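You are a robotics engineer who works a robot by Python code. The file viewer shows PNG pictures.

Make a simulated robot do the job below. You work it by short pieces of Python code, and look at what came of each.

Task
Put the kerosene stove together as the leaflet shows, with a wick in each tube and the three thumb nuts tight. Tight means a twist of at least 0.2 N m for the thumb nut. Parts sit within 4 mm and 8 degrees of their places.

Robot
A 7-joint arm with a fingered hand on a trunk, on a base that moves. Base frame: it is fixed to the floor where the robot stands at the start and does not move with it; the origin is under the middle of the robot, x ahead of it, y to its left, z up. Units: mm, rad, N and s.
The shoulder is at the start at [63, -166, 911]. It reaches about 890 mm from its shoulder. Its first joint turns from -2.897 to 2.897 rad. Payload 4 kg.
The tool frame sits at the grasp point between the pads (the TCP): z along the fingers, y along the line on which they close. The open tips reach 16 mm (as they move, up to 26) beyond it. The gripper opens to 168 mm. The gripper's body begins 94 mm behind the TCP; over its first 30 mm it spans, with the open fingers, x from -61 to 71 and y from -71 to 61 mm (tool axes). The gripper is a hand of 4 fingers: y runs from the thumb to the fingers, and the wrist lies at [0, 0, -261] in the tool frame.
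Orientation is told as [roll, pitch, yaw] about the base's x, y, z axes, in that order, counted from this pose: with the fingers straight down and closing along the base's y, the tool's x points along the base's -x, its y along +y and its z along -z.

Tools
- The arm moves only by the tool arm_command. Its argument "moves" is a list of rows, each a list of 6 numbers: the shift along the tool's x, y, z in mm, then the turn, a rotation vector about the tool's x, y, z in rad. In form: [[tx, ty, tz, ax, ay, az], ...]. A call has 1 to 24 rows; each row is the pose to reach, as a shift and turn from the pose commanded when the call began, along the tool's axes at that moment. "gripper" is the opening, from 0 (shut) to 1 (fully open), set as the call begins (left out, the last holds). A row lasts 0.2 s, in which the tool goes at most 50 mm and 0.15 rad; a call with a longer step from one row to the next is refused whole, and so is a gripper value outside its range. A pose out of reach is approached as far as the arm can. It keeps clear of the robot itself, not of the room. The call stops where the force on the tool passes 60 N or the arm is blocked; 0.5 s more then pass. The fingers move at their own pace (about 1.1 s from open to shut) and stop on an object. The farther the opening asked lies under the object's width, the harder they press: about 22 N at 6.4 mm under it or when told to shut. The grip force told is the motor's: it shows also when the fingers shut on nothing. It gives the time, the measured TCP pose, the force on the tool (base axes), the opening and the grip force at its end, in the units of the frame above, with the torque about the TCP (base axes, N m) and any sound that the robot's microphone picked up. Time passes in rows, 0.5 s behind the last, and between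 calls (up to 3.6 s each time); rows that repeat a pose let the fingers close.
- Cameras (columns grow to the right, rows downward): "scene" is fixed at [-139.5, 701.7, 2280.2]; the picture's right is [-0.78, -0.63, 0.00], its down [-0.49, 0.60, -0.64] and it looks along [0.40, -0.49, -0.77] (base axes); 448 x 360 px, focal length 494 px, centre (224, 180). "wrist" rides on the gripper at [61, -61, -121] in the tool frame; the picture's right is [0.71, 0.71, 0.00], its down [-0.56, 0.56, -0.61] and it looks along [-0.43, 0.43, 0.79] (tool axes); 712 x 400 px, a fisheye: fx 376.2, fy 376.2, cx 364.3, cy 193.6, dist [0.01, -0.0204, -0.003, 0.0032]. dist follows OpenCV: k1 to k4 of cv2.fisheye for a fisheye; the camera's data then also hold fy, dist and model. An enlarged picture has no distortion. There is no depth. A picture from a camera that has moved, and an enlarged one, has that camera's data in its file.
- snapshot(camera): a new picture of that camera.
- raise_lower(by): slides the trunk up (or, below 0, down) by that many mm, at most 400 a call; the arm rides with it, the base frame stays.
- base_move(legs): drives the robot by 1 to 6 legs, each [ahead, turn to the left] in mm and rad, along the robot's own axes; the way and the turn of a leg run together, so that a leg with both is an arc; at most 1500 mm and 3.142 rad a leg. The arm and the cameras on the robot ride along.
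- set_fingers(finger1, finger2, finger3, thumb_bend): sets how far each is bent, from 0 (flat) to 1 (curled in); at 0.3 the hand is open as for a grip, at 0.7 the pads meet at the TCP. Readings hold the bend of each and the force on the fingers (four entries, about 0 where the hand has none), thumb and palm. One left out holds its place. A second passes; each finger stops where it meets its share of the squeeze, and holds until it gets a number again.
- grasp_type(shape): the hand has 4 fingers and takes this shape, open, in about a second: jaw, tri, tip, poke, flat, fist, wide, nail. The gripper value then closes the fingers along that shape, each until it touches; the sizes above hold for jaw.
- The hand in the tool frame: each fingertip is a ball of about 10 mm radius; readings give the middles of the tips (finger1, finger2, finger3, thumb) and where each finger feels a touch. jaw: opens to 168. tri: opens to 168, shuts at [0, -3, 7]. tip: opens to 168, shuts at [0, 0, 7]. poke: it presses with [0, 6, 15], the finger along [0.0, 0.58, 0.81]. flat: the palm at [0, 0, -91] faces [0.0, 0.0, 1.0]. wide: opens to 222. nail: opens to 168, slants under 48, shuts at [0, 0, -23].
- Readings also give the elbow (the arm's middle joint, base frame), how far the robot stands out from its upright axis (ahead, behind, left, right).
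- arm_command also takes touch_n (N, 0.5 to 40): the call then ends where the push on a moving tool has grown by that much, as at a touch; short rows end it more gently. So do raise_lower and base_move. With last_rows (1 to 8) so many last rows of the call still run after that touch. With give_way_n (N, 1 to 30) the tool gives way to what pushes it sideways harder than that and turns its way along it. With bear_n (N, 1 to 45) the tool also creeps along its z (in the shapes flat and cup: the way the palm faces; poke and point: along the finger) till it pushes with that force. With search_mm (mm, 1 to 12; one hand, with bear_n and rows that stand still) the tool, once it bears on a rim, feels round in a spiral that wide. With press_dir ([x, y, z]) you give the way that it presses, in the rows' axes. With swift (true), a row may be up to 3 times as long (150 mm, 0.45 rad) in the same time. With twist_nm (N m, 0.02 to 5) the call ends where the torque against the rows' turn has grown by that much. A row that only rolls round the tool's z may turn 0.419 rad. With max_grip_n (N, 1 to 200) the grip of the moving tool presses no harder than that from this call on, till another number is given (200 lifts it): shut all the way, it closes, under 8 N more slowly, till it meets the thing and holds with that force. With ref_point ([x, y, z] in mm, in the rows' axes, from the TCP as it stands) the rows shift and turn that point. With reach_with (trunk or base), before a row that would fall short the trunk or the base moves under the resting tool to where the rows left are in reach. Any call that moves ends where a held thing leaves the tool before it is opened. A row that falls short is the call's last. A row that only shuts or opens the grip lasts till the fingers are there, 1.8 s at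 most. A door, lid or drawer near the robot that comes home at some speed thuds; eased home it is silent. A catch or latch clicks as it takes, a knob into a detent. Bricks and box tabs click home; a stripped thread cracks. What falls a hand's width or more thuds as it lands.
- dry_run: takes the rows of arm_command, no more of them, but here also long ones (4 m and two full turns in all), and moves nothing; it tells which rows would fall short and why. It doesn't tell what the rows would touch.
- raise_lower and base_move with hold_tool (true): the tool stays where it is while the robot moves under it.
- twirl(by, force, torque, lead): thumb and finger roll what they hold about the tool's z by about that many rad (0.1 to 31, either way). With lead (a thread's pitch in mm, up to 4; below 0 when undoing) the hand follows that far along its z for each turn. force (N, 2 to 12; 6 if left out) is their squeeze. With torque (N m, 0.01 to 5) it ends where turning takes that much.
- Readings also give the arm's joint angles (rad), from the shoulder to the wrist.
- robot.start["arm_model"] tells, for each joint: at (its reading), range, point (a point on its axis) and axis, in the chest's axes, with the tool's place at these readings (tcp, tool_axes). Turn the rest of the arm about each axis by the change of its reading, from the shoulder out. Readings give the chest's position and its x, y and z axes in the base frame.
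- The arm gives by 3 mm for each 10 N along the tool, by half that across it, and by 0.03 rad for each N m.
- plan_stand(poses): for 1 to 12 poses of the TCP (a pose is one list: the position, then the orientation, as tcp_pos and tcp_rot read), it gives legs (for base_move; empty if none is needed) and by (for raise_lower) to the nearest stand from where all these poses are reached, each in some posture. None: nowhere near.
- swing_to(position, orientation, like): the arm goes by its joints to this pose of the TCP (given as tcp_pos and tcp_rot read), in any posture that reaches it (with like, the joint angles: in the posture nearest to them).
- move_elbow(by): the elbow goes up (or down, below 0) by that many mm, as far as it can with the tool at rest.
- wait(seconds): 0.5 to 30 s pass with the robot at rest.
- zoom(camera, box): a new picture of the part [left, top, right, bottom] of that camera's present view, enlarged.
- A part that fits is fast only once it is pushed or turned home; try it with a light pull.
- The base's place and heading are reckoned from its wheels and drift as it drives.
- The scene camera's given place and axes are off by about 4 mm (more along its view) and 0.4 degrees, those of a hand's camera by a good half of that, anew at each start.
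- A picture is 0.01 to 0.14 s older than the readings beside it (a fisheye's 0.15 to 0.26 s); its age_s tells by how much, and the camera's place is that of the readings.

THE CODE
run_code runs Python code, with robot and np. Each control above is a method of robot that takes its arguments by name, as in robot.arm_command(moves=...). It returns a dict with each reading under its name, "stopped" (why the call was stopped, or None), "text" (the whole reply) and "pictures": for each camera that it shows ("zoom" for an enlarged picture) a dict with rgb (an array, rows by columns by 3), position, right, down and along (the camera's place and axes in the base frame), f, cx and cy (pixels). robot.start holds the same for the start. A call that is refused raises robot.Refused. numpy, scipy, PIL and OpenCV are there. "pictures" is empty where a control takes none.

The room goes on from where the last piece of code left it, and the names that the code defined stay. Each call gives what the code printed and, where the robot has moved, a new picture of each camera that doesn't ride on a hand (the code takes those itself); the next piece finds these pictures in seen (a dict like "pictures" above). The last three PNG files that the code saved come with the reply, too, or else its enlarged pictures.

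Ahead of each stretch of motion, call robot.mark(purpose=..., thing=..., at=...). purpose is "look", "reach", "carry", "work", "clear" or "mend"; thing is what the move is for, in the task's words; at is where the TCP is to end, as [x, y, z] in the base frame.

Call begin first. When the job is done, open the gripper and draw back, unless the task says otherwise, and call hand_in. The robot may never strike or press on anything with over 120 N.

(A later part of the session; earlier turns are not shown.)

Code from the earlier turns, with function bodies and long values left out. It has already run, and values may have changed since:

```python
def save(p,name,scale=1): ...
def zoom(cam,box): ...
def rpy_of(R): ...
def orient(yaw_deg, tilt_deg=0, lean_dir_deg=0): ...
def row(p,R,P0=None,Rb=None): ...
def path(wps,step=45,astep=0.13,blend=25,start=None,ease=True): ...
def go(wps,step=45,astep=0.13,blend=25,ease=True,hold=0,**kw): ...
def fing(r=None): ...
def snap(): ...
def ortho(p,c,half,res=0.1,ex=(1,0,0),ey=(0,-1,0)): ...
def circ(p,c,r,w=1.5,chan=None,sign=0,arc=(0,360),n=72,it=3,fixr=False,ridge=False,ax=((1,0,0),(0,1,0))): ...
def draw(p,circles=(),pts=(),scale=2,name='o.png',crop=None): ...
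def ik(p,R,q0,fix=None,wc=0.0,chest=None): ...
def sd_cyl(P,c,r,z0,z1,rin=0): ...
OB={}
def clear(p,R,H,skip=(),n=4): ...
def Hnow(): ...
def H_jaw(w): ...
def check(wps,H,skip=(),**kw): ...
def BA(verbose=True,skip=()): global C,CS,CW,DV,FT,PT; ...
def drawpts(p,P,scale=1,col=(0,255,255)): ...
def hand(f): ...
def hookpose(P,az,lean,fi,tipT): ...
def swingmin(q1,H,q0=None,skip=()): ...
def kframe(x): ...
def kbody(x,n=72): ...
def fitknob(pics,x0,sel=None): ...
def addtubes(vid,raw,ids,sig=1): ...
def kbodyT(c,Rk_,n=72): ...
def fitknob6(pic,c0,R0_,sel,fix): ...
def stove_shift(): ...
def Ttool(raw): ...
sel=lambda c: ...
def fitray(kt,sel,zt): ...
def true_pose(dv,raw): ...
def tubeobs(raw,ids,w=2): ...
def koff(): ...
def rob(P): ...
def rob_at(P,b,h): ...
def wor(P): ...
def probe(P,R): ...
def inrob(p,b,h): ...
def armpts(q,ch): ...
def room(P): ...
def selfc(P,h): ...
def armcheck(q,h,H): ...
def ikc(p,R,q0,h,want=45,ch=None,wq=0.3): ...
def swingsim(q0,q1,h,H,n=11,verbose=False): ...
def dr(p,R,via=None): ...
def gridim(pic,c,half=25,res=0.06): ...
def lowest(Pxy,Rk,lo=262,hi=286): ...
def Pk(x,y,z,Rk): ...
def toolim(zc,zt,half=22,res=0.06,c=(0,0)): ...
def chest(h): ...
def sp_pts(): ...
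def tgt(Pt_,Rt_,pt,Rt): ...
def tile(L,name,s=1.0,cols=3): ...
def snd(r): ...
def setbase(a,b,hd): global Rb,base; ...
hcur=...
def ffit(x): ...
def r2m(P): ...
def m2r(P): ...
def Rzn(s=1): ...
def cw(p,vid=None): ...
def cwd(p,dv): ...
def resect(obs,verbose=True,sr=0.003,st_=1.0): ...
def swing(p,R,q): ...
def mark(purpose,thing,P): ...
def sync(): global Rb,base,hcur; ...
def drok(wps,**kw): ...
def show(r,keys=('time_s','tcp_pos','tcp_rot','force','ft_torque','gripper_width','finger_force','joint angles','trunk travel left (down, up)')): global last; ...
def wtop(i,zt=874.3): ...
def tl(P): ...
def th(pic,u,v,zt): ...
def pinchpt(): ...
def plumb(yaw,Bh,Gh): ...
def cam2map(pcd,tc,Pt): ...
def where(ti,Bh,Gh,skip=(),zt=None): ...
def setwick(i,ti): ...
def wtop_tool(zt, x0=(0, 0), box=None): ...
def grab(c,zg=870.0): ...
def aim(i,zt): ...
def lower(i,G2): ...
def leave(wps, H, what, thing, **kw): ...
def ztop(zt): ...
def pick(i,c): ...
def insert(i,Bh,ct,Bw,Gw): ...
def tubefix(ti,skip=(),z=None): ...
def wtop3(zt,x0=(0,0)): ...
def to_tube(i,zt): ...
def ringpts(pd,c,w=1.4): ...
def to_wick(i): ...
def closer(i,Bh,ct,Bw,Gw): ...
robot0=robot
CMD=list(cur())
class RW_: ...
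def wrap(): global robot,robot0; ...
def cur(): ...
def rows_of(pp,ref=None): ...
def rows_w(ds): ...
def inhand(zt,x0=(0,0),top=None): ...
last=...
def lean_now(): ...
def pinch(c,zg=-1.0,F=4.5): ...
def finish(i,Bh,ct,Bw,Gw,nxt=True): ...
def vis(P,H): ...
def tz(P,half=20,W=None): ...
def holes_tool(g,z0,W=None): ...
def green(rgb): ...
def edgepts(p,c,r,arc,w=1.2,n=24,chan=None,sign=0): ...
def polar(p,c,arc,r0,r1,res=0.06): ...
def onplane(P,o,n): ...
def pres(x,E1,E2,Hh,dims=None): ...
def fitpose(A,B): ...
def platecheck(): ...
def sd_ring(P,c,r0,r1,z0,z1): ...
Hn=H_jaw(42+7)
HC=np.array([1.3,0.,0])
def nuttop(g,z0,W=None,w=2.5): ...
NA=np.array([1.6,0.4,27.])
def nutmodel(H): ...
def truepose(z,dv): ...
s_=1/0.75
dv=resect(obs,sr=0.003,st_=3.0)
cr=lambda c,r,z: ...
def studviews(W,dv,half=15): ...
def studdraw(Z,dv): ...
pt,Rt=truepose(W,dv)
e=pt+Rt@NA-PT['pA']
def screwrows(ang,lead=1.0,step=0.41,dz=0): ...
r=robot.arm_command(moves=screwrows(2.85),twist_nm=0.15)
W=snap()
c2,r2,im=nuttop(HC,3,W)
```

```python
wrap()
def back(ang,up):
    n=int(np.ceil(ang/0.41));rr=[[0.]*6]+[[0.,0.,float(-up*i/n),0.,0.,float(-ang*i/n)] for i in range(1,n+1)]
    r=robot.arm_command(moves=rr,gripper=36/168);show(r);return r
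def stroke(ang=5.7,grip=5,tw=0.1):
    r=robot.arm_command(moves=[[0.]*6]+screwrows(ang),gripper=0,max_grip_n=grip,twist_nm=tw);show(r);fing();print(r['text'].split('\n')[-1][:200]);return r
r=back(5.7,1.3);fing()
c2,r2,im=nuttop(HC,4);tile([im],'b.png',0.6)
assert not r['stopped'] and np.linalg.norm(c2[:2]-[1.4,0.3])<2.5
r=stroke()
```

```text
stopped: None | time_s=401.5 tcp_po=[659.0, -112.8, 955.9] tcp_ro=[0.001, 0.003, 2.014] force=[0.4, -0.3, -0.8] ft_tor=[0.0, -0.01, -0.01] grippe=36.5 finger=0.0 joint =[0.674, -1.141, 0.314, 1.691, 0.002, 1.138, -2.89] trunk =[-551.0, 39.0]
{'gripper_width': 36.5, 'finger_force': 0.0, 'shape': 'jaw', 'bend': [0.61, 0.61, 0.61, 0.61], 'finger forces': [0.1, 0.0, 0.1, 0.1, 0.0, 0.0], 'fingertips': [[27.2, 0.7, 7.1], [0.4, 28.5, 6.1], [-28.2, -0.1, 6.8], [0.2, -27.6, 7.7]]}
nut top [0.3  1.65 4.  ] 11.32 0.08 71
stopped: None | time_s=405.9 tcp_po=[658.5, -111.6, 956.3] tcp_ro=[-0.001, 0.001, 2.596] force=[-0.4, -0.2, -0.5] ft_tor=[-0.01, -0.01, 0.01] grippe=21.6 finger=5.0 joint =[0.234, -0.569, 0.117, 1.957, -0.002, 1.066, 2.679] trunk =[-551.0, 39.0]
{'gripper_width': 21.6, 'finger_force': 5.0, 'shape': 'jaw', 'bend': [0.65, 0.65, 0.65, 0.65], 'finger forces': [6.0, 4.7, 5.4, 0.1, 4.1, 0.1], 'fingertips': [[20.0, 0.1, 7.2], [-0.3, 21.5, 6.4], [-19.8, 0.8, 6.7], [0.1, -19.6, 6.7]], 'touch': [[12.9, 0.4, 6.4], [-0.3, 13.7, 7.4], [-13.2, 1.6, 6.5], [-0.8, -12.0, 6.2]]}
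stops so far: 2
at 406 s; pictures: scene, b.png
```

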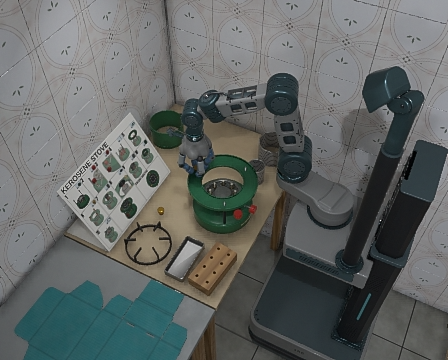

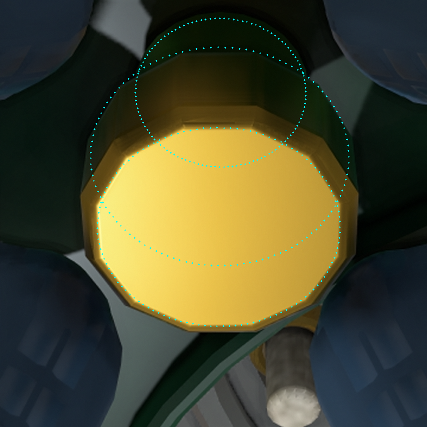

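```python
wrap()
ims=[]
for up in (0.9,0.7):
    r=back(5.7,up)
    c2,r2,im=nuttop(HC,4);ims.append(im)
    assert not r['stopped'] and np.linalg.norm(c2[:2]-[1.4,0.3])<3
    r=stroke()
    if r['stopped']:break
tile(ims,'b.png',0.6)
```

```text
stopped: None | time_s=410.1 tcp_po=[658.7, -111.7, 957.5] tcp_ro=[0.002, 0.002, 2.016] force=[-0.1, -0.3, 0.3] ft_tor=[-0.02, 0.0, 0.01] grippe=35.8 finger=0.0 joint =[0.682, -1.155, 0.319, 1.682, 0.003, 1.141, -2.89] trunk =[-551.0, 39.0]
nut top [1.05 1.16 4.  ] 11.23 0.08 69
stopped: None | time_s=414.0 tcp_po=[658.5, -111.5, 956.1] tcp_ro=[0.004, 0.004, 2.59] force=[-2.1, -1.7, 0.4] ft_tor=[0.0, 0.07, 0.02] grippe=21.6 finger=5.4 joint =[0.239, -0.586, 0.122, 1.95, 0.012, 1.073, 2.686] trunk =[-551.0, 39.0]
{'gripper_width': 21.6, 'finger_force': 5.4, 'shape': 'jaw', 'bend': [0.65, 0.65, 0.65, 0.65], 'finger forces': [4.2, 6.7, 3.7, 0.1, 5.2, 0.0], 'fingertips': [[19.9, 0.1, 6.9], [0.3, 19.5, 6.7], [-20.3, -0.6, 6.6], [0.5, -19.7, 6.4]], 'touch': [[13.4, 1.6, 6.2], [-0.9, 13.3, 6.7], [-12.6, -1.3, 5.9], [1.1, -12.4, 7.0]]}
stops so far: 2
stopped: None | time_s=418.1 tcp_po=[659.8, -112.3, 956.7] tcp_ro=[0.002, 0.001, 2.016] force=[-0.2, -0.5, -0.8] ft_tor=[0.01, 0.02, 0.01] grippe=36.4 finger=0.0 joint =[0.651, -1.117, 0.304, 1.705, 0.005, 1.134, -2.899] trunk =[-551.0, 39.0]
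nut top [2.05 0.67 4.  ] 11.12 0.08 72
stopped: None | time_s=422.0 tcp_po=[658.2, -110.7, 954.6] tcp_ro=[0.002, 0.0, 2.594] force=[0.6, -1.3, 0.3] ft_tor=[-0.04, 0.03, 0.04] grippe=21.0 finger=5.1 joint =[0.239, -0.579, 0.124, 1.948, 0.0, 1.072, 2.686] trunk =[-551.0, 39.0]
{'gripper_width': 21.0, 'finger_force': 5.1, 'shape': 'jaw', 'bend': [0.65, 0.64, 0.65, 0.65], 'finger forces': [3.6, 5.8, 3.7, 0.0, 5.6, 0.0], 'fingertips': [[21.0, -0.2, 6.3], [0.0, 20.6, 6.7], [-20.4, 0.3, 5.8], [1.1, -19.2, 7.3]], 'touch': [[13.4, -0.1, 5.6], [0.4, 14.1, 7.3], [-12.4, -0.4, 6.0], [-0.1, -12.4, 6.7]]}
stops so far: 2
at 422 s; pictures: scene, b.png
```

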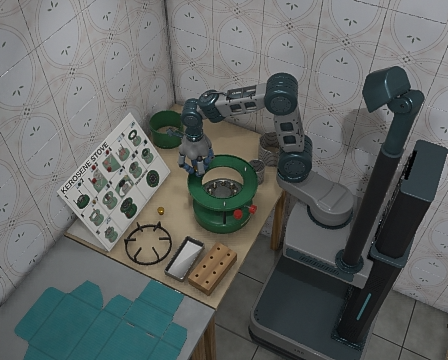

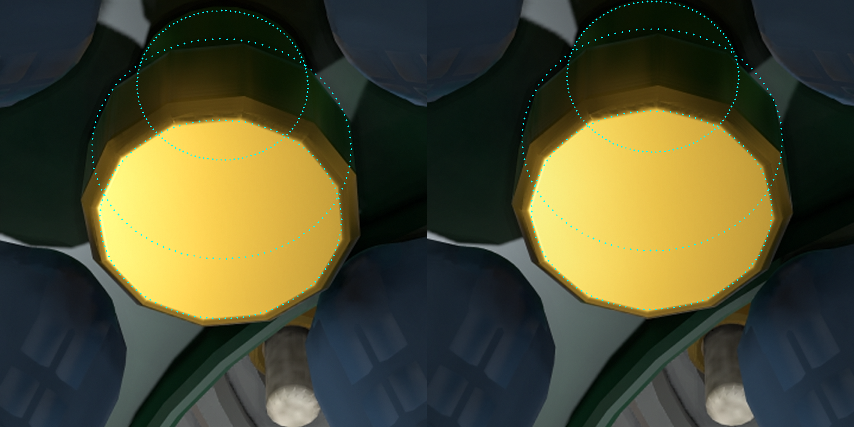

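```python
wrap()
r=back(5.7,0.1)
c2,r2,im=nuttop(HC,4);tile([im],'b.png',0.6)
assert not r['stopped'] and np.linalg.norm(c2[:2]-[1.4,0.3])<3
r=stroke()
```

```text
stopped: None | time_s=426.1 tcp_po=[658.2, -110.6, 954.4] tcp_ro=[0.002, 0.0, 2.011] force=[0.9, -0.7, -0.4] ft_tor=[0.0, -0.02, 0.03] grippe=36.5 finger=0.0 joint =[0.663, -1.129, 0.311, 1.696, -0.002, 1.136, -2.887] trunk =[-551.0, 39.0]
nut top [1.9  0.79 4.  ] 11.11 0.07 71
stopped: stopped in row 15: the torque grew by the amount asked; the  | time_s=430.6 tcp_po=[658.2, -109.3, 955.3] tcp_ro=[-0.001, 0.001, 2.601] force=[-0.6, 1.3, 0.6] ft_tor=[-0.03, 0.02, 0.07] grippe=22.7 finger=4.8 joint =[0.258, -0.609, 0.127, 1.946, 0.002, 1.065, 2.688] trunk =[-551.0, 39.0]
{'gripper_width': 22.7, 'finger_force': 4.8, 'shape': 'jaw', 'bend': [0.65, 0.64, 0.65, 0.65], 'finger forces': [3.5, 4.8, 3.5, 0.0, 5.0, 0.0], 'fingertips': [[21.2, -0.2, 5.1], [-0.5, 22.5, 6.4], [-19.3, 0.4, 6.4], [0.5, -18.9, 5.5]], 'touch': [[13.8, 0.5, 6.6], [0.5, 14.8, 7.3], [-11.9, 0.1, 7.2], [1.1, -10.9, 6.1]]}
stopped in row 15: the torque grew by the amount asked; the commanded pose is now the measured one
at 431 s; pictures: scene, b.png
```

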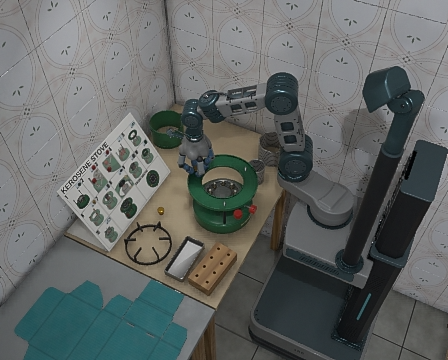

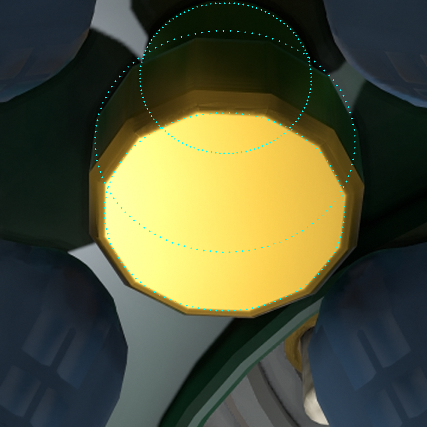

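```python
wrap()
print(last["joints allow a turn about the tool's z of"])
r=robot.arm_command(moves=[[0.]*6]+[[0,0,0,0,0,0.04*i] for i in range(1,8)],gripper=0,max_grip_n=14,twist_nm=0.25);show(r);fing();print(r['text'].split('\n')[-1][:200])
```

```text
[0.349, -5.76]
stopped: None | time_s=433.6 tcp_po=[658.6, -109.0, 954.9] tcp_ro=[-0.003, 0.005, 2.321] force=[0.0, -0.1, 0.5] ft_tor=[-0.02, 0.01, 0.21] grippe=22.9 finger=13.6 joint =[0.216, -0.553, 0.113, 1.965, 0.003, 1.058, 2.95] trunk =[-551.0, 39.0]
{'gripper_width': 22.9, 'finger_force': 13.6, 'shape': 'jaw', 'bend': [0.65, 0.64, 0.66, 0.65], 'finger forces': [12.4, 13.6, 10.1, 0.0, 13.7, 0.0], 'fingertips': [[20.1, 0.0, 6.1], [0.6, 21.0, 6.8], [-18.5, -0.1, 6.1], [0.1, -18.7, 4.3]], 'touch': [[14.1, 1.5, 5.9], [1.4, 15.0, 7.3], [-12.4, 1.0, 5.6], [1.2, -11.3, 5.3]]}
stops so far: 2
at 434 s; pictures: scene
```

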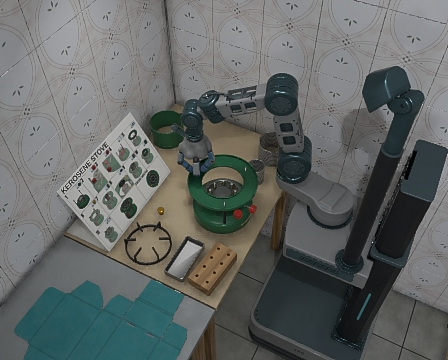

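```python
wrap()
r=back(0.65,-1.5)
c2,r2,im=nuttop(HC,3);tile([im],'b.png',0.6)
r=robot.arm_command(moves=[[0.]*6]+[[0,0,0,0,0,0.045*i] for i in range(1,15)],gripper=0,max_grip_n=18,twist_nm=0.31);show(r);fing();print(r['text'].split('\n')[-1][:200])
```

```text
stopped: None | time_s=436.0 tcp_po=[659.2, -110.1, 952.9] tcp_ro=[-0.006, 0.002, 2.969] force=[-0.4, 1.1, 0.8] ft_tor=[-0.01, 0.01, 0.0] grippe=36.4 finger=0.1 joint =[0.279, -0.637, 0.134, 1.946, -0.002, 1.056, 2.332] trunk =[-551.0, 39.0]
nut top [2.11 1.   3.  ] 12.66 0.09 71
stopped: stopped in row 4: the torque grew by the amount asked; the c | time_s=438.0 tcp_po=[659.3, -109.8, 952.6] tcp_ro=[0.005, 0.014, 2.944] force=[-0.7, -0.5, 0.1] ft_tor=[-0.06, -0.15, 0.13] grippe=22.0 finger=18.4 joint =[0.267, -0.639, 0.131, 1.951, 0.026, 1.052, 2.342] trunk =[-551.0, 39.0]
{'gripper_width': 22.0, 'finger_force': 18.4, 'shape': 'jaw', 'bend': [0.63, 0.64, 0.66, 0.65], 'finger forces': [16.7, 17.4, 17.1, 0.0, 16.4, 0.0], 'fingertips': [[25.1, 0.4, 6.8], [-0.3, 21.0, 7.3], [-19.1, 0.0, 6.1], [0.1, -17.3, 6.3]], 'touch': [[25.8, 4.8, 17.1], [0.0, 15.4, 6.8], [-12.9, -0.1, 6.0], [0.3, -10.9, 6.2]]}
stopped in row 4: the torque grew by the amount asked; the commanded pose is now the measured one
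at 438 s; pictures: scene, b.png
```

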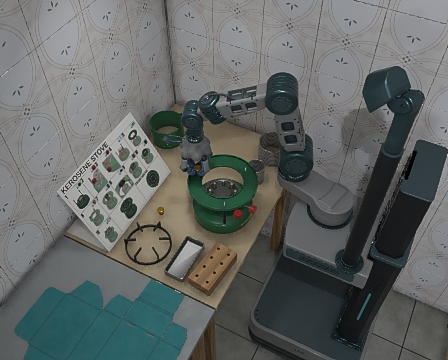

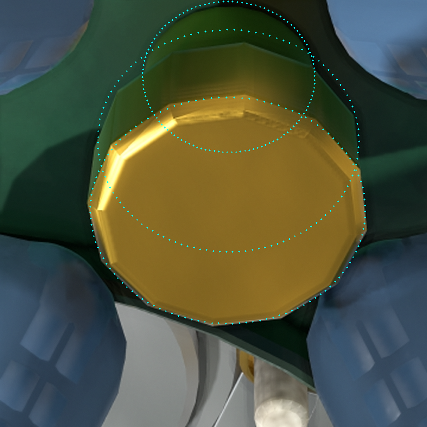

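```python
wrap()
mark('mend','thumb nut',cur()[0]+[0,0,1.7])
r=robot.arm_command(moves=[[0,0,-0.9,0,0,0],[0,0,-1.7,0,0,0]],gripper=32/168);show(r);fing()
mark('work','thumb nut',cur()[0])
r=robot.arm_command(moves=[[0.]*6]*2,gripper=0,max_grip_n=16);show(r);fing()
```

```text
stopped: None | time_s=439.3 tcp_po=[659.7, -109.7, 955.1] tcp_ro=[0.002, 0.01, 2.94] force=[0.2, -0.1, 0.3] ft_tor=[-0.01, 0.02, 0.0] grippe=31.9 finger=0.0 joint =[0.267, -0.632, 0.131, 1.944, 0.016, 1.063, 2.351] trunk =[-551.0, 39.0]
{'gripper_width': 31.9, 'finger_force': 0.0, 'shape': 'jaw', 'bend': [0.62, 0.62, 0.63, 0.62], 'finger forces': [0.1, 0.1, 0.0, 0.0, 0.0, 0.0], 'fingertips': [[25.7, 0.2, 6.4], [-0.2, 26.4, 7.3], [-25.0, 0.0, 7.2], [-0.5, -25.5, 5.7]]}
stopped: None | time_s=441.2 tcp_po=[659.5, -109.8, 954.8] tcp_ro=[0.004, 0.008, 2.938] force=[-1.0, -1.0, 0.1] ft_tor=[-0.1, 0.05, -0.03] grippe=20.8 finger=15.9 joint =[0.267, -0.632, 0.131, 1.944, 0.017, 1.065, 2.351] trunk =[-551.0, 39.0]
{'gripper_width': 20.8, 'finger_force': 15.9, 'shape': 'jaw', 'bend': [0.65, 0.64, 0.66, 0.65], 'finger forces': [13.6, 16.0, 15.0, 0.1, 12.4, 0.1], 'fingertips': [[20.0, 0.0, 6.2], [-0.2, 20.9, 6.8], [-18.4, 0.3, 5.8], [0.0, -17.4, 6.3]], 'touch': [[13.0, 0.5, 6.5], [-0.2, 15.4, 7.1], [-13.1, -0.5, 6.2], [0.5, -11.1, 5.8]]}
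at 441 s; pictures: scene
```

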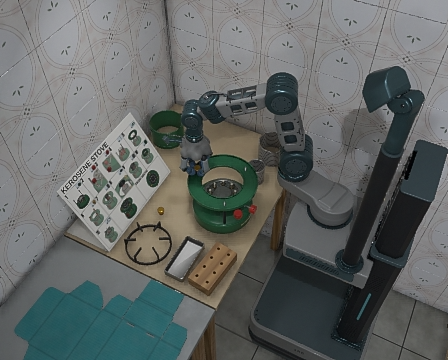

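```python
wrap()
r=robot.arm_command(moves=[[0,0,0,0,0,0.045*i] for i in range(1,14)],twist_nm=0.33,ref_point=[0,2.0,0]);show(r);fing();print(r['text'].split('\n')[-1][:200])
c2,r2,im=nuttop(HC,4);tile([im],'b.png',0.6)
```

```text
stopped: None | time_s=445.5 tcp_po=[659.3, -109.4, 955.2] tcp_ro=[0.002, 0.007, 2.363] force=[-1.2, -0.8, 0.3] ft_tor=[-0.06, 0.08, 0.29] grippe=20.6 finger=16.2 joint =[0.183, -0.513, 0.11, 1.97, 0.019, 1.061, 2.889] trunk =[-551.0, 39.0]
{'gripper_width': 20.6, 'finger_force': 16.2, 'shape': 'jaw', 'bend': [0.66, 0.64, 0.66, 0.65], 'finger forces': [14.7, 16.7, 16.2, 0.0, 12.6, 0.1], 'fingertips': [[18.5, 0.3, 7.2], [-0.2, 20.9, 6.8], [-18.4, 0.3, 5.8], [0.0, -17.4, 6.3]], 'touch': [[13.5, 0.0, 5.8], [0.1, 15.4, 6.3], [-12.8, 0.6, 5.6], [-0.1, -11.2, 5.6]]}
stops so far: 2
nut top [1.46 2.29 4.  ] 11.96 0.17 66
at 446 s; pictures: scene, b.png
```

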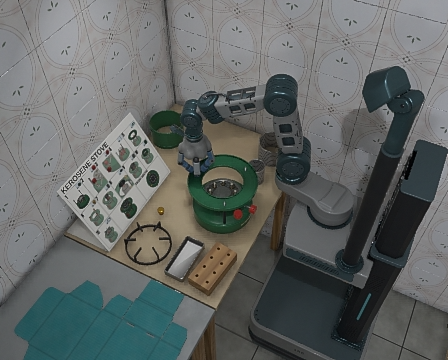

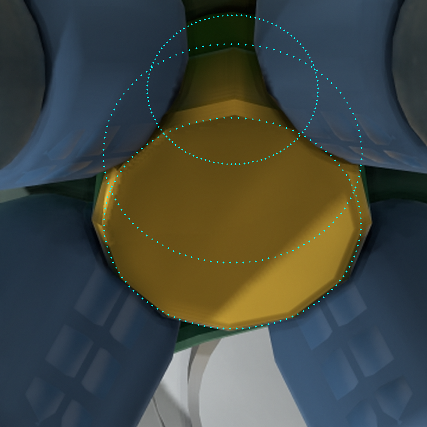

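```python
wrap()
def facet(c,z,W=None):
    za=tz(np.r_[c[:2],z],42,W);o=ortho(za,np.r_[c[:2],z],17,0.06,ex=(.7071,.7071,0),ey=(-.7071,.7071,0));return o
o1=facet(c2,4);print(last["joints allow a turn about the tool's z of"])
r=robot.arm_command(moves=[[0.]*6]+[[0,0,0,0,0,0.03*i] for i in range(1,5)]+[[0,0,0,0,0,0.12]]*2,gripper=0,max_grip_n=22,twist_nm=0.13,ref_point=[0,2.0,0]);show(r);fing()
o2=facet(c2,4);tile([np.clip(o1*1.5,0,255).astype(np.uint8),np.clip(o2*1.5,0,255).astype(np.uint8)],'b.png',1.2)
```

```text
[0.175, -5.934]
stopped: None | time_s=447.9 tcp_po=[659.5, -109.5, 955.0] tcp_ro=[0.0, 0.008, 2.243] force=[-1.7, -1.4, -3.0] ft_tor=[-0.08, 0.1, 0.32] grippe=21.3 finger=21.6 joint =[0.168, -0.485, 0.105, 1.977, 0.014, 1.059, 3.004] trunk =[-551.0, 39.0]
{'gripper_width': 21.3, 'finger_force': 21.6, 'shape': 'jaw', 'bend': [0.66, 0.64, 0.66, 0.65], 'finger forces': [19.8, 22.8, 22.0, 0.0, 17.6, 0.1], 'fingertips': [[18.5, 0.3, 7.2], [-0.2, 20.9, 6.8], [-18.4, 0.3, 5.8], [0.0, -17.4, 6.3]], 'touch': [[13.6, -0.5, 5.7], [-0.1, 14.5, 6.9], [-13.3, 0.6, 6.3], [0.4, -11.0, 5.9]]}
at 448 s; pictures: scene, b.png
```

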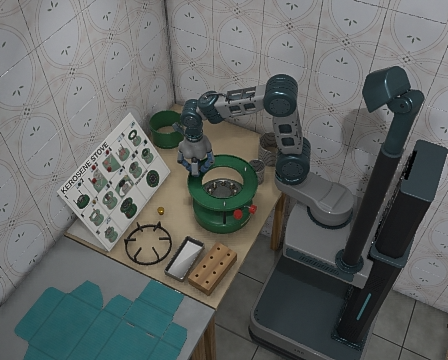

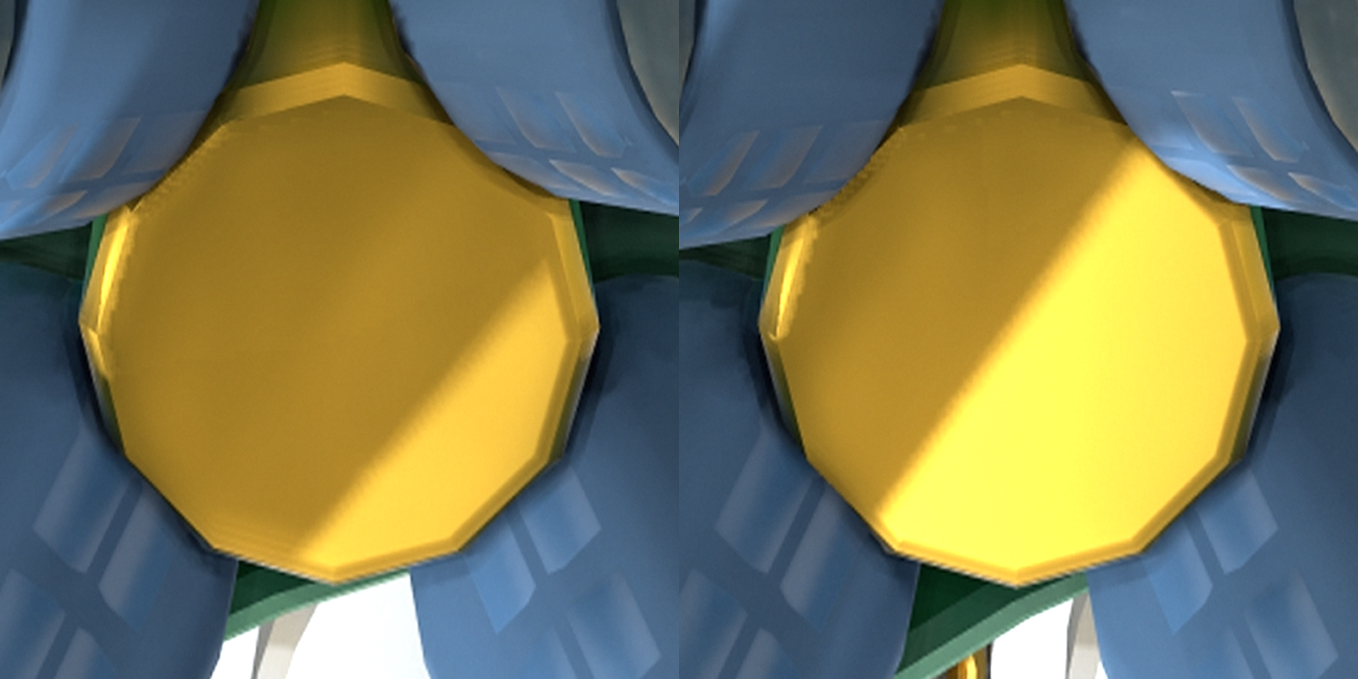

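```python
wrap()
def addnut(k):OB['N'+k]=lambda P,c=PT[k].copy():sd_cyl(P,c,13,927,954)
addnut('pA');OB.pop('nut2',None)
p,R=cur();Rn=orient(-115);N=PT['n1'][:2]+[0,0]
wps=[(np.r_[p[:2],984],R),(np.r_[N+[-8,-15],992],orient(-135)),(np.r_[N,930],Rn),(np.r_[N,818],Rn)]
drok(wps+[(np.r_[N,785],Rn)],blend=22);check(wps,Hn,blend=22,skip=('NpA',));print(clear(np.r_[N,786],Rn,Hn,('nut1','table')))
mark('clear','thumb nut',np.r_[p[:2],984])
r=robot.arm_command(moves=[[0.]*6],gripper=42/168,max_grip_n=6);show(r);fing()
mark('reach','thumb nut',np.r_[N,786])
try: r=go(wps,blend=22,hold=1,astep=0.3)
except robot0.Refused as e: print('refused',e)
W=snap();save(W,'a.png',1.5)
```

```text
[('plate', (7.4, [662.0, -111.0, 962.0])), ('triv', (17.2, [727.0, 26.0, 818.0])), ('postA', (25.4, [673.0, -88.0, 986.0]))]
[(9.4, 'triv'), (34.5, 'leaf'), (35.2, 'leaffoot'), (52.7, 'plate')]
stopped: None | time_s=448.8 tcp_po=[660.8, -111.4, 956.4] tcp_ro=[-0.006, 0.008, 2.233] force=[-0.1, 0.1, 0.6] ft_tor=[-0.02, 0.0, 0.02] grippe=41.3 finger=0.1 joint =[0.166, -0.483, 0.101, 1.976, 0.014, 1.059, 3.012] trunk =[-551.0, 39.0]
{'gripper_width': 41.3, 'finger_force': 0.1, 'shape': 'jaw', 'bend': [0.6, 0.59, 0.6, 0.6], 'finger forces': [0.1, 0.0, 0.1, 0.0, 0.1, 0.0], 'fingertips': [[29.9, -0.5, 5.5], [0.0, 32.1, 7.1], [-30.4, 0.5, 6.4], [0.2, -30.2, 7.6]]}
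refused row 2 steps farther than a row can; nothing moved
at 449 s; pictures: scene, a.png
```

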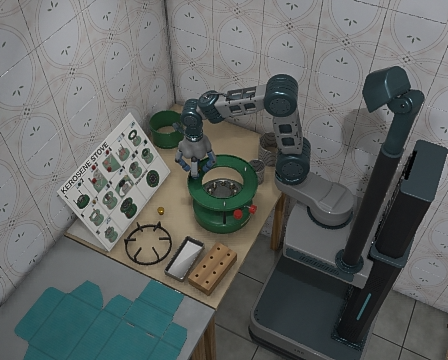

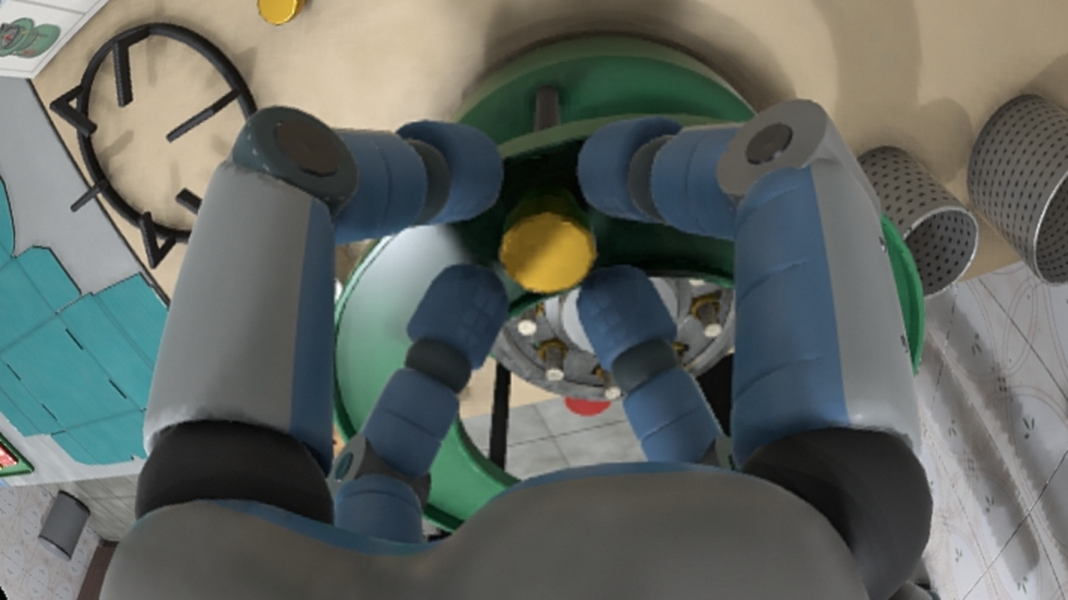

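```python
wrap()
p,R=cur()
wps=[(np.r_[p[:2],990],orient(-222)),(np.r_[N+[-4,-8],995],orient(-165)),(np.r_[N,900],orient(-122)),(np.r_[N,818],Rn)]
drok(wps,blend=18,astep=0.14);check(wps,Hn,blend=18)
r=go(wps,blend=18,hold=1,astep=0.14)
W=snap();save(W,'a.png',1.5)
c=tl(PT['n1']);ca,ra,im=nuttop(c+[2,-1,0],36,W,w=4);tile([im],'b.png',0.7)
```

```text
[('NpA', (5.4, [663.0, -113.0, 961.0])), ('triv', (17.2, [727.0, 26.0, 818.0])), ('plate', (33.6, [727.0, 25.0, 895.0]))]
stopped: None | time_s=452.6 tcp_po=[725.8, 27.5, 818.5] tcp_ro=[-0.004, -0.004, -2.009] force=[-0.8, 0.4, 0.2] ft_tor=[-0.01, -0.01, 0.0] grippe=40.4 finger=0.1 joint =[0.171, -0.663, 0.812, 1.398, -0.003, 0.934, 1.159] trunk =[-551.0, 39.0]
nut top [ 2.06  2.34 36.  ] 12.4 0.14 69
at 453 s; pictures: scene, a.png, b.png
```

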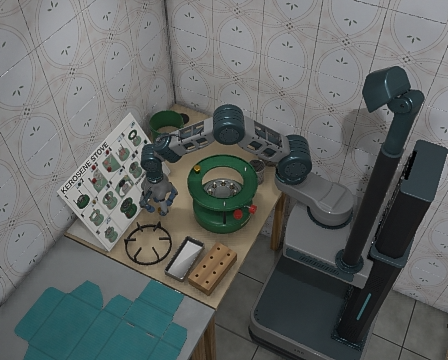

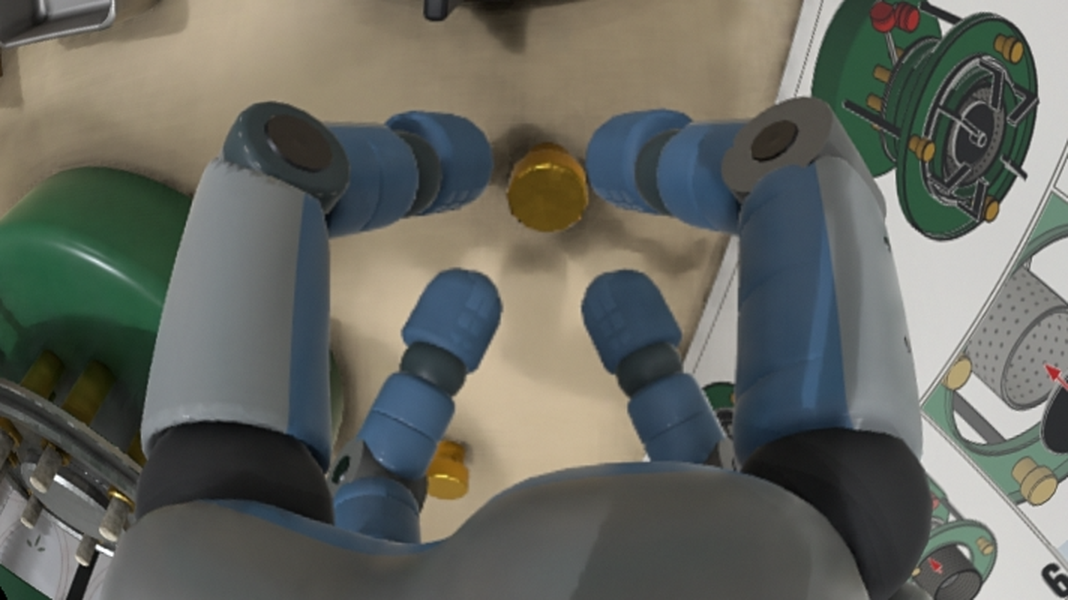

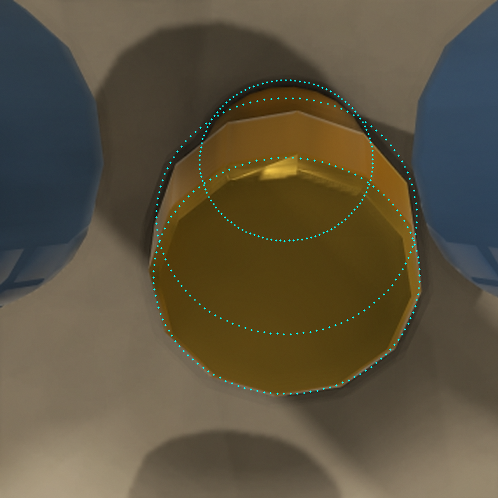

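```python
wrap()
HC=np.array([1.6,0.1,0])
def nutouter(g,z0,W=None,w=1.5):
    # outer edge of the top chamfer
    za=tz(np.r_[g[:2],z0],42,W);ca,ra,m,n=circ(za,np.r_[g[:2],z0],12.6,w=w,it=4,fixr=True,arc=(30,240));print('nut',ca.round(2),round(m,2),n)
    return ca,draw(za,[(ca,12.6),(ca+[0,0,9.5],12.7),(ca+[0,0,24],9)],[],1,None)
d=np.array([0.1,2.6,34])
rr=[[float(d[0]*min(1,2*s)),float(d[1]*min(1,2*s)),float(d[2]*s),0,0,0] for s in(0.25,0.55,0.85,1,1)]
r=robot.arm_command(moves=rr);show(r)
c2,r2,im=nuttop(HC,3);c3,im3=nutouter(c2,3);ims=[im3]
e=c3-HC
if np.linalg.norm(e[:2])<3:
    r=robot.arm_command(moves=[[float(e[0]),float(e[1]),0,0,0,0]]*4,gripper=0,max_grip_n=6);show(r);fing()
    c3,im3=nutouter(HC,3);ims.append(im3)
tile(ims,'a.png',0.7)
```

```text
stopped: None | time_s=453.8 tcp_po=[727.7, 25.3, 784.7] tcp_ro=[-0.001, 0.002, -2.011] force=[-0.3, -1.0, -0.4] ft_tor=[-0.01, 0.0, -0.01] grippe=40.4 finger=0.0 joint =[0.166, -0.649, 0.887, 1.393, -0.003, 0.864, 1.154] trunk =[-551.0, 39.0]
nut top [1.84 0.32 3.  ] 12.6 0.15 70
nut [1.84 0.28 3.  ] 0.14 71
stopped: None | time_s=455.6 tcp_po=[727.6, 25.3, 784.6] tcp_ro=[-0.001, 0.002, -2.011] force=[0.4, -0.4, -0.2] ft_tor=[0.0, 0.0, 0.04] grippe=22.8 finger=4.3 joint =[0.166, -0.649, 0.887, 1.393, -0.003, 0.862, 1.154] trunk =[-551.0, 39.0]
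{'gripper_width': 22.8, 'finger_force': 4.3, 'shape': 'jaw', 'bend': [0.65, 0.65, 0.65, 0.64], 'finger forces': [3.8, 4.3, 4.3, 0.0, 3.7, 0.0], 'fingertips': [[20.7, -0.3, 6.1], [0.5, 20.6, 7.3], [-19.6, 0.3, 6.9], [0.1, -19.5, 6.7]], 'touch': [[14.2, -0.5, 5.7], [0.5, 13.3, 7.1], [-11.8, 0.9, 7.1], [-0.6, -13.1, 6.2]]}
nut [2.34 0.16 3.  ] 0.14 65
at 456 s; pictures: scene, a.png
```

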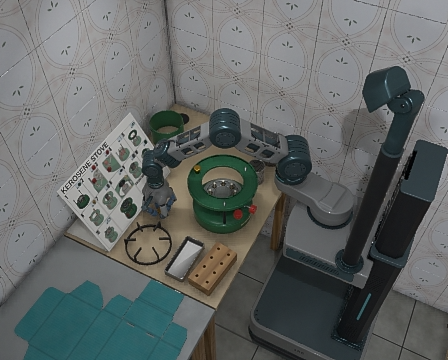

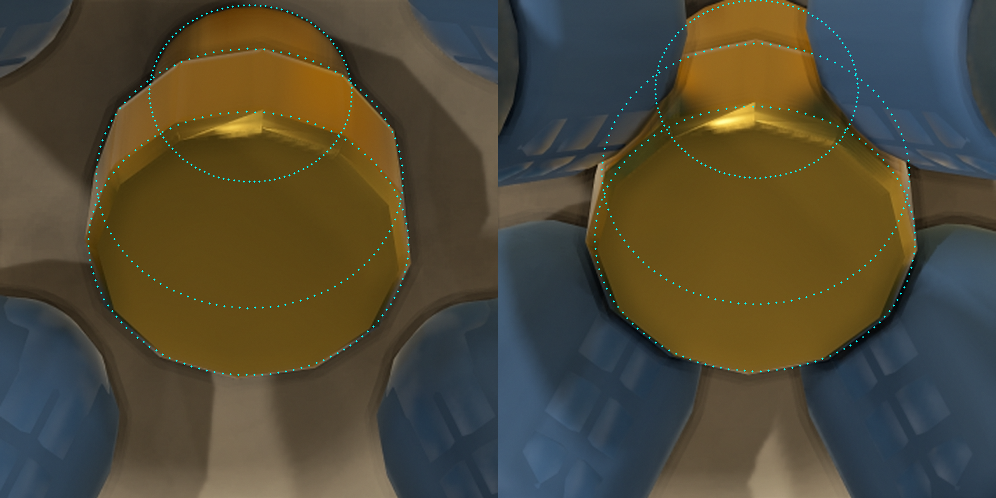

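```python
wrap()
OB.pop('nut1',None);NA=np.array([2.1,0.0,27.])
sync();q,e=ik(np.r_[PT['pC'][:2],958],orient(100),[0.55,-1.1,0,2.1,0,1,-2.2],chest=chest(hcur));print(q.round(2),e,armcheck(q,hcur,Hn))
psC=100+np.degrees(q[6]+2.9);print(psC)
p,R=cur();Rs=orient(psC);T=PT['pC'][:2]-(Rs@NA)[:2]+[2.5,-3.5]
wps=[(np.r_[p[:2],850],orient(-108)),(np.r_[p[:2],1003],orient(-40)),(np.r_[(p[:2]+T)/2,1003],orient(45)),(np.r_[T,998],orient(psC-12)),(np.r_[T,984],Rs)]
drok(wps,blend=20,astep=0.27);check(wps,nutmodel(H_jaw(28)),blend=20,skip=('table',));print(len(path(wps,blend=20,astep=0.27)))
mark('carry','thumb nut',np.r_[T,958])
r=go(wps,blend=20,hold=1,astep=0.27,max_grip_n=9,swift=True);fing();print(r["joints allow a turn about the tool's z of"])
W=snap();save(W,'a.png',2)
```

```text
[ 0.39 -1.32 -0.08  2.18 -0.    1.04 -2.17] 6.200769429965565e-07 {'room': 157, 'things': 4, 'self': 162}
141.93510132261542
Traceback (most recent call last):
  File "code259", line 7, in <module>
    drok(wps,blend=20,astep=0.27);check(wps,nutmodel(H_jaw(28)),blend=20,skip=('table',));print(len(path(wps,blend=20,astep=0.27)))
    ~~~~^^^^^^^^^^^^^^^^^^^^^^^^^
  File "code159", line 37, in drok
    if 'every row is in reach' not in t: raise RuntimeError(t)
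                                         ^^^^^^^^^^^^^^^^^^^^^
RuntimeError: would fall short: row 14, 18, 19 (row 14: joint 5, 7 at its end (1 is at the shoulder); short by 1.0 mm and 0.105 rad; another posture of the arm reaches the last pose; with reach_with the robot looks for a place from which the rows are in reach)
at 456 s; pictures: scene
```

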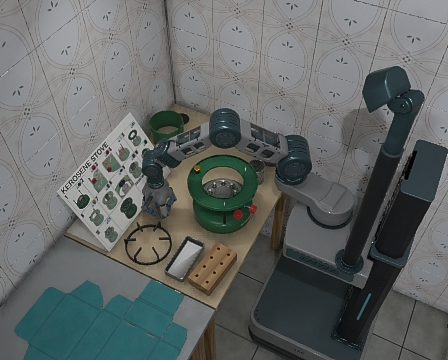

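```python
wrap()
def rows_of(pp,ref=None):
    wrap();P0,R0_=CMD if ref is None else ref
    out=[];prev=np.zeros(3)
    for p_,R_ in pp:
        r_=list(row(p_,R_,P0,R0_));v=np.array(r_[3:]);a=np.linalg.norm(v)
        if a>1e-6:
            v=min((v/a*(a+2*np.pi*k) for k in(-1,0,1)),key=lambda x:np.linalg.norm(x-prev))
        prev=v;out.append(r_[:3]+[float(x) for x in v])
    return out
wps=[(np.r_[p[:2],850],orient(-108)),(np.r_[p[:2],1003],orient(-40)),(np.r_[(p[:2]+T)/2,1003],orient(45)),(np.r_[T,998],orient(psC-12)),(np.r_[T,984],Rs)]
print(np.round(rows_of(path(wps,blend=20,astep=0.27)),2)[-8:])
drok(wps,blend=20,astep=0.27);check(wps,nutmodel(H_jaw(28)),blend=20,skip=('table',));print(len(path(wps,blend=20,astep=0.27)))
mark('carry','thumb nut',np.r_[T,958])
r=go(wps,blend=20,hold=1,astep=0.27,max_grip_n=9,swift=True);fing();print(r["joints allow a turn about the tool's z of"])
W=snap();save(W,'a.png',2)
```

```text
[[ -91.81  -89.08 -218.3    -0.     -0.     -2.79]
 [-107.96 -104.9  -217.49   -0.     -0.     -3.05]
 [-124.11 -120.73 -216.56   -0.     -0.     -3.32]
 [-140.26 -136.55 -215.64   -0.     -0.     -3.58]
 [-156.41 -152.37 -214.71   -0.     -0.     -3.84]
 [-172.56 -168.2  -213.79    0.     -0.     -4.11]
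 [-183.02 -178.44 -207.      0.     -0.     -4.37]
 [-183.11 -178.52 -199.18    0.     -0.     -4.49]]
[('postC', (15.0, [492.0, -65.0, 984.0])), ('triv', (18.0, [730.0, 23.0, 791.0])), ('plate', (39.7, [604.0, -24.0, 1003.0]))]
19
stopped: None | time_s=460.1 tcp_po=[489.5, -64.7, 985.3] tcp_ro=[-0.004, -0.004, 2.477] force=[1.1, -0.2, -1.1] ft_tor=[0.0, 0.01, 0.01] grippe=22.1 finger=6.4 joint =[0.607, -1.534, 0.0, 1.988, -0.007, 1.15, -2.889] trunk =[-551.0, 39.0]
{'gripper_width': 22.1, 'finger_force': 6.4, 'shape': 'jaw', 'bend': [0.65, 0.65, 0.65, 0.64], 'finger forces': [6.3, 6.9, 6.6, 0.0, 5.5, 0.1], 'fingertips': [[20.7, -0.3, 6.1], [0.5, 20.6, 7.3], [-18.3, 0.1, 7.1], [0.1, -19.5, 6.7]], 'touch': [[14.0, -1.1, 5.7], [1.2, 13.0, 6.9], [-12.5, 0.7, 8.0], [-1.3, -13.9, 5.7]]}
[5.934, 0.0]
at 460 s; pictures: scene, a.png
```

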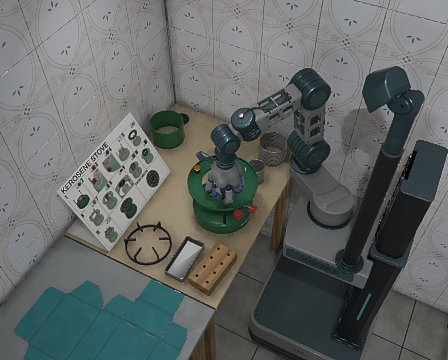

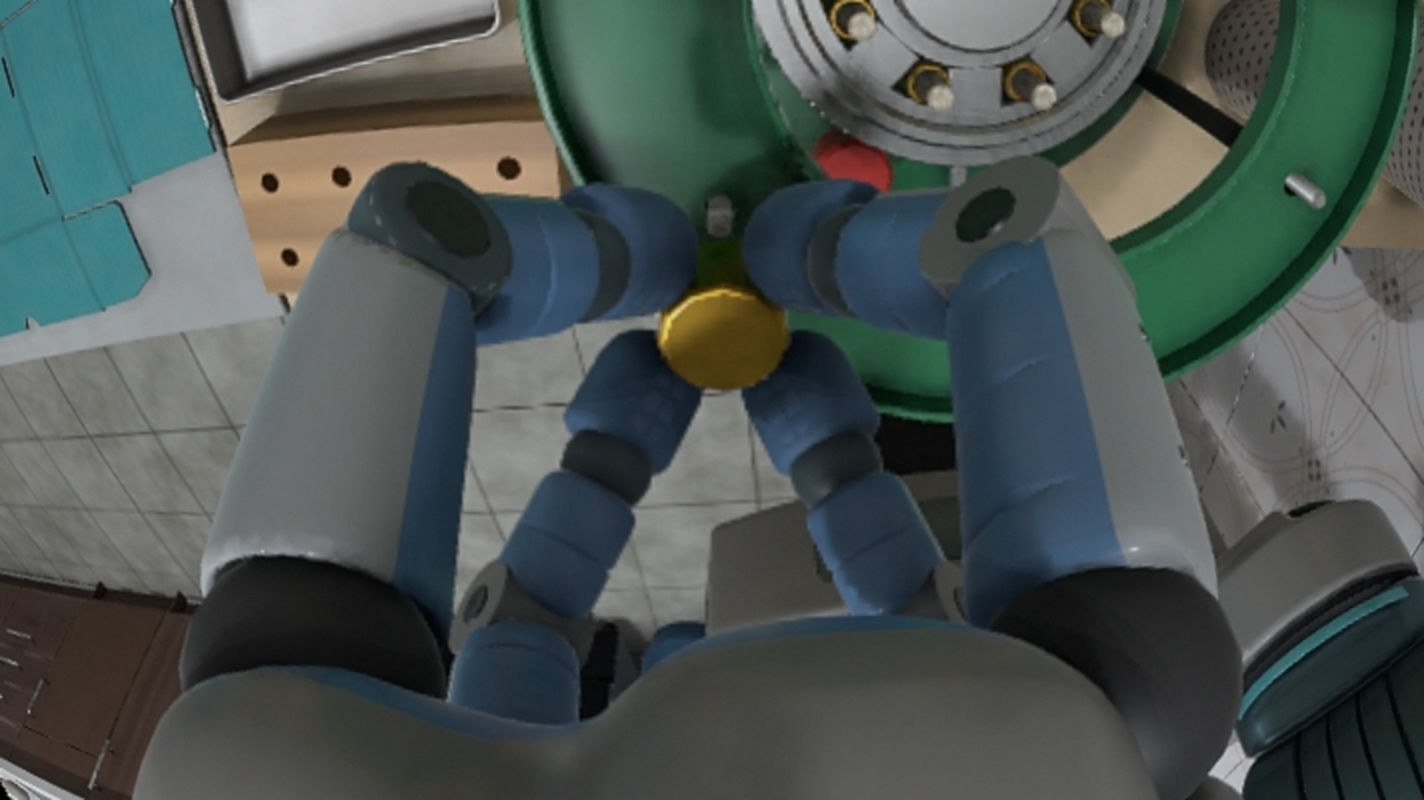

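```python
wrap()
Z3={'pC':zoom('wrist',[345,95,375,125]),'pB':zoom('wrist',[637,80,667,110]),'t':zoom('wrist',[400,0,580,80])}
c3,im3=nutouter(NA,3,W);zs=tz(np.array([1.6,0.4,24]),22,W)
dv0=np.r_[0,0,0,-3,3,1.]
ims=[draw(cwd(Z3[k],dv0),[(PT[k],1.8)],[],1,None) for k in('pC','pB')]
ims+=[draw(cwd(Z3['t'],dv0),[(PT['t%d'%i],6) for i in range(8)],[],1,None),im3,draw(zs,[(NA,9)],[],1,None)]
tile(ims,'a.png',0.75)
```

```text
nut [2.22 0.23 3.  ] 0.16 70
at 460 s; pictures: a.png
```

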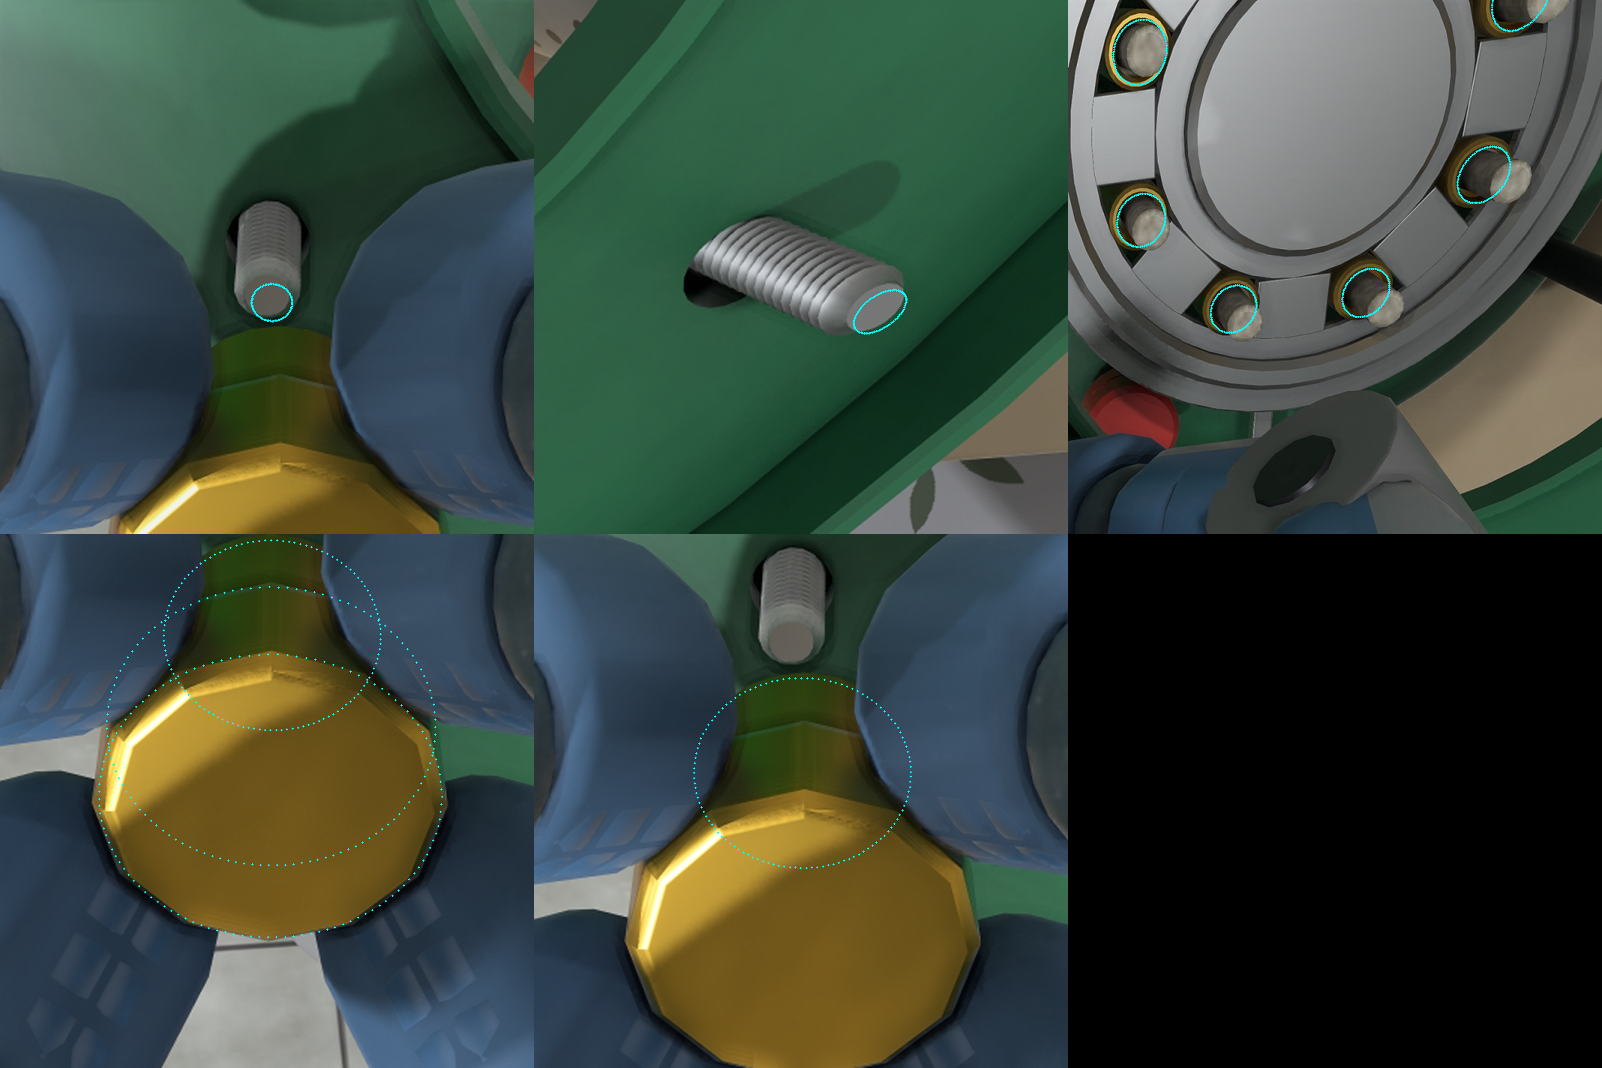

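```python
wrap()
obs=[(Z3['pC'],PT['pC'],269.5*s_,300.5*s_,2),(Z3['pB'],PT['pB'],(878-534)*s_,311*s_,2),(Z3['t'],PT['t2'],(1363.5-1068)*s_,290*s_,2),(Z3['t'],PT['t4'],(1139-1068)*s_,219*s_,2)]
dv=resect(obs,sr=0.003,st_=3.0)
NA=np.array([2.3,0.0,27.])
pt,Rt=truepose(W,dv);e=pt+Rt@NA-PT['pC'];print('nut bottom - tip',e.round(2),np.round(rpy_of(Rt),4))
assert np.linalg.norm(e[:2])<5
c=np.r_[-e[:2],0]
r=robot.arm_command(moves=rows_w([c*0.7+[0,0,-2],c+[0,0,-5],c+[0,0,-8],c+[0,0,-8]]));show(r)
W=snap();Z3=studviews(W,dv);Z3.pop('pA',None);tile(studdraw(Z3,dv),'a.png',0.75)
pt,Rt=truepose(W,dv);e=pt+Rt@NA-PT['pC'];print('nut bottom - tip',e.round(2))
```

```text
resect [-1.1  2.1  0.8] [-2.89  2.93  0.72] res 1.3
nut bottom - tip [-2.64 -1.49 17.55] [-0.   -0.01  2.48]
stopped: None | time_s=461.2 tcp_po=[491.1, -64.3, 977.1] tcp_ro=[-0.004, -0.004, 2.476] force=[-0.1, -0.1, -0.4] ft_tor=[-0.01, -0.01, 0.01] grippe=22.1 finger=6.2 joint =[0.607, -1.529, 0.017, 1.997, -0.007, 1.122, -2.894] trunk =[-551.0, 39.0]
nut bottom - tip [ 1.25  1.04 11.53]
at 461 s; pictures: scene, a.png
```

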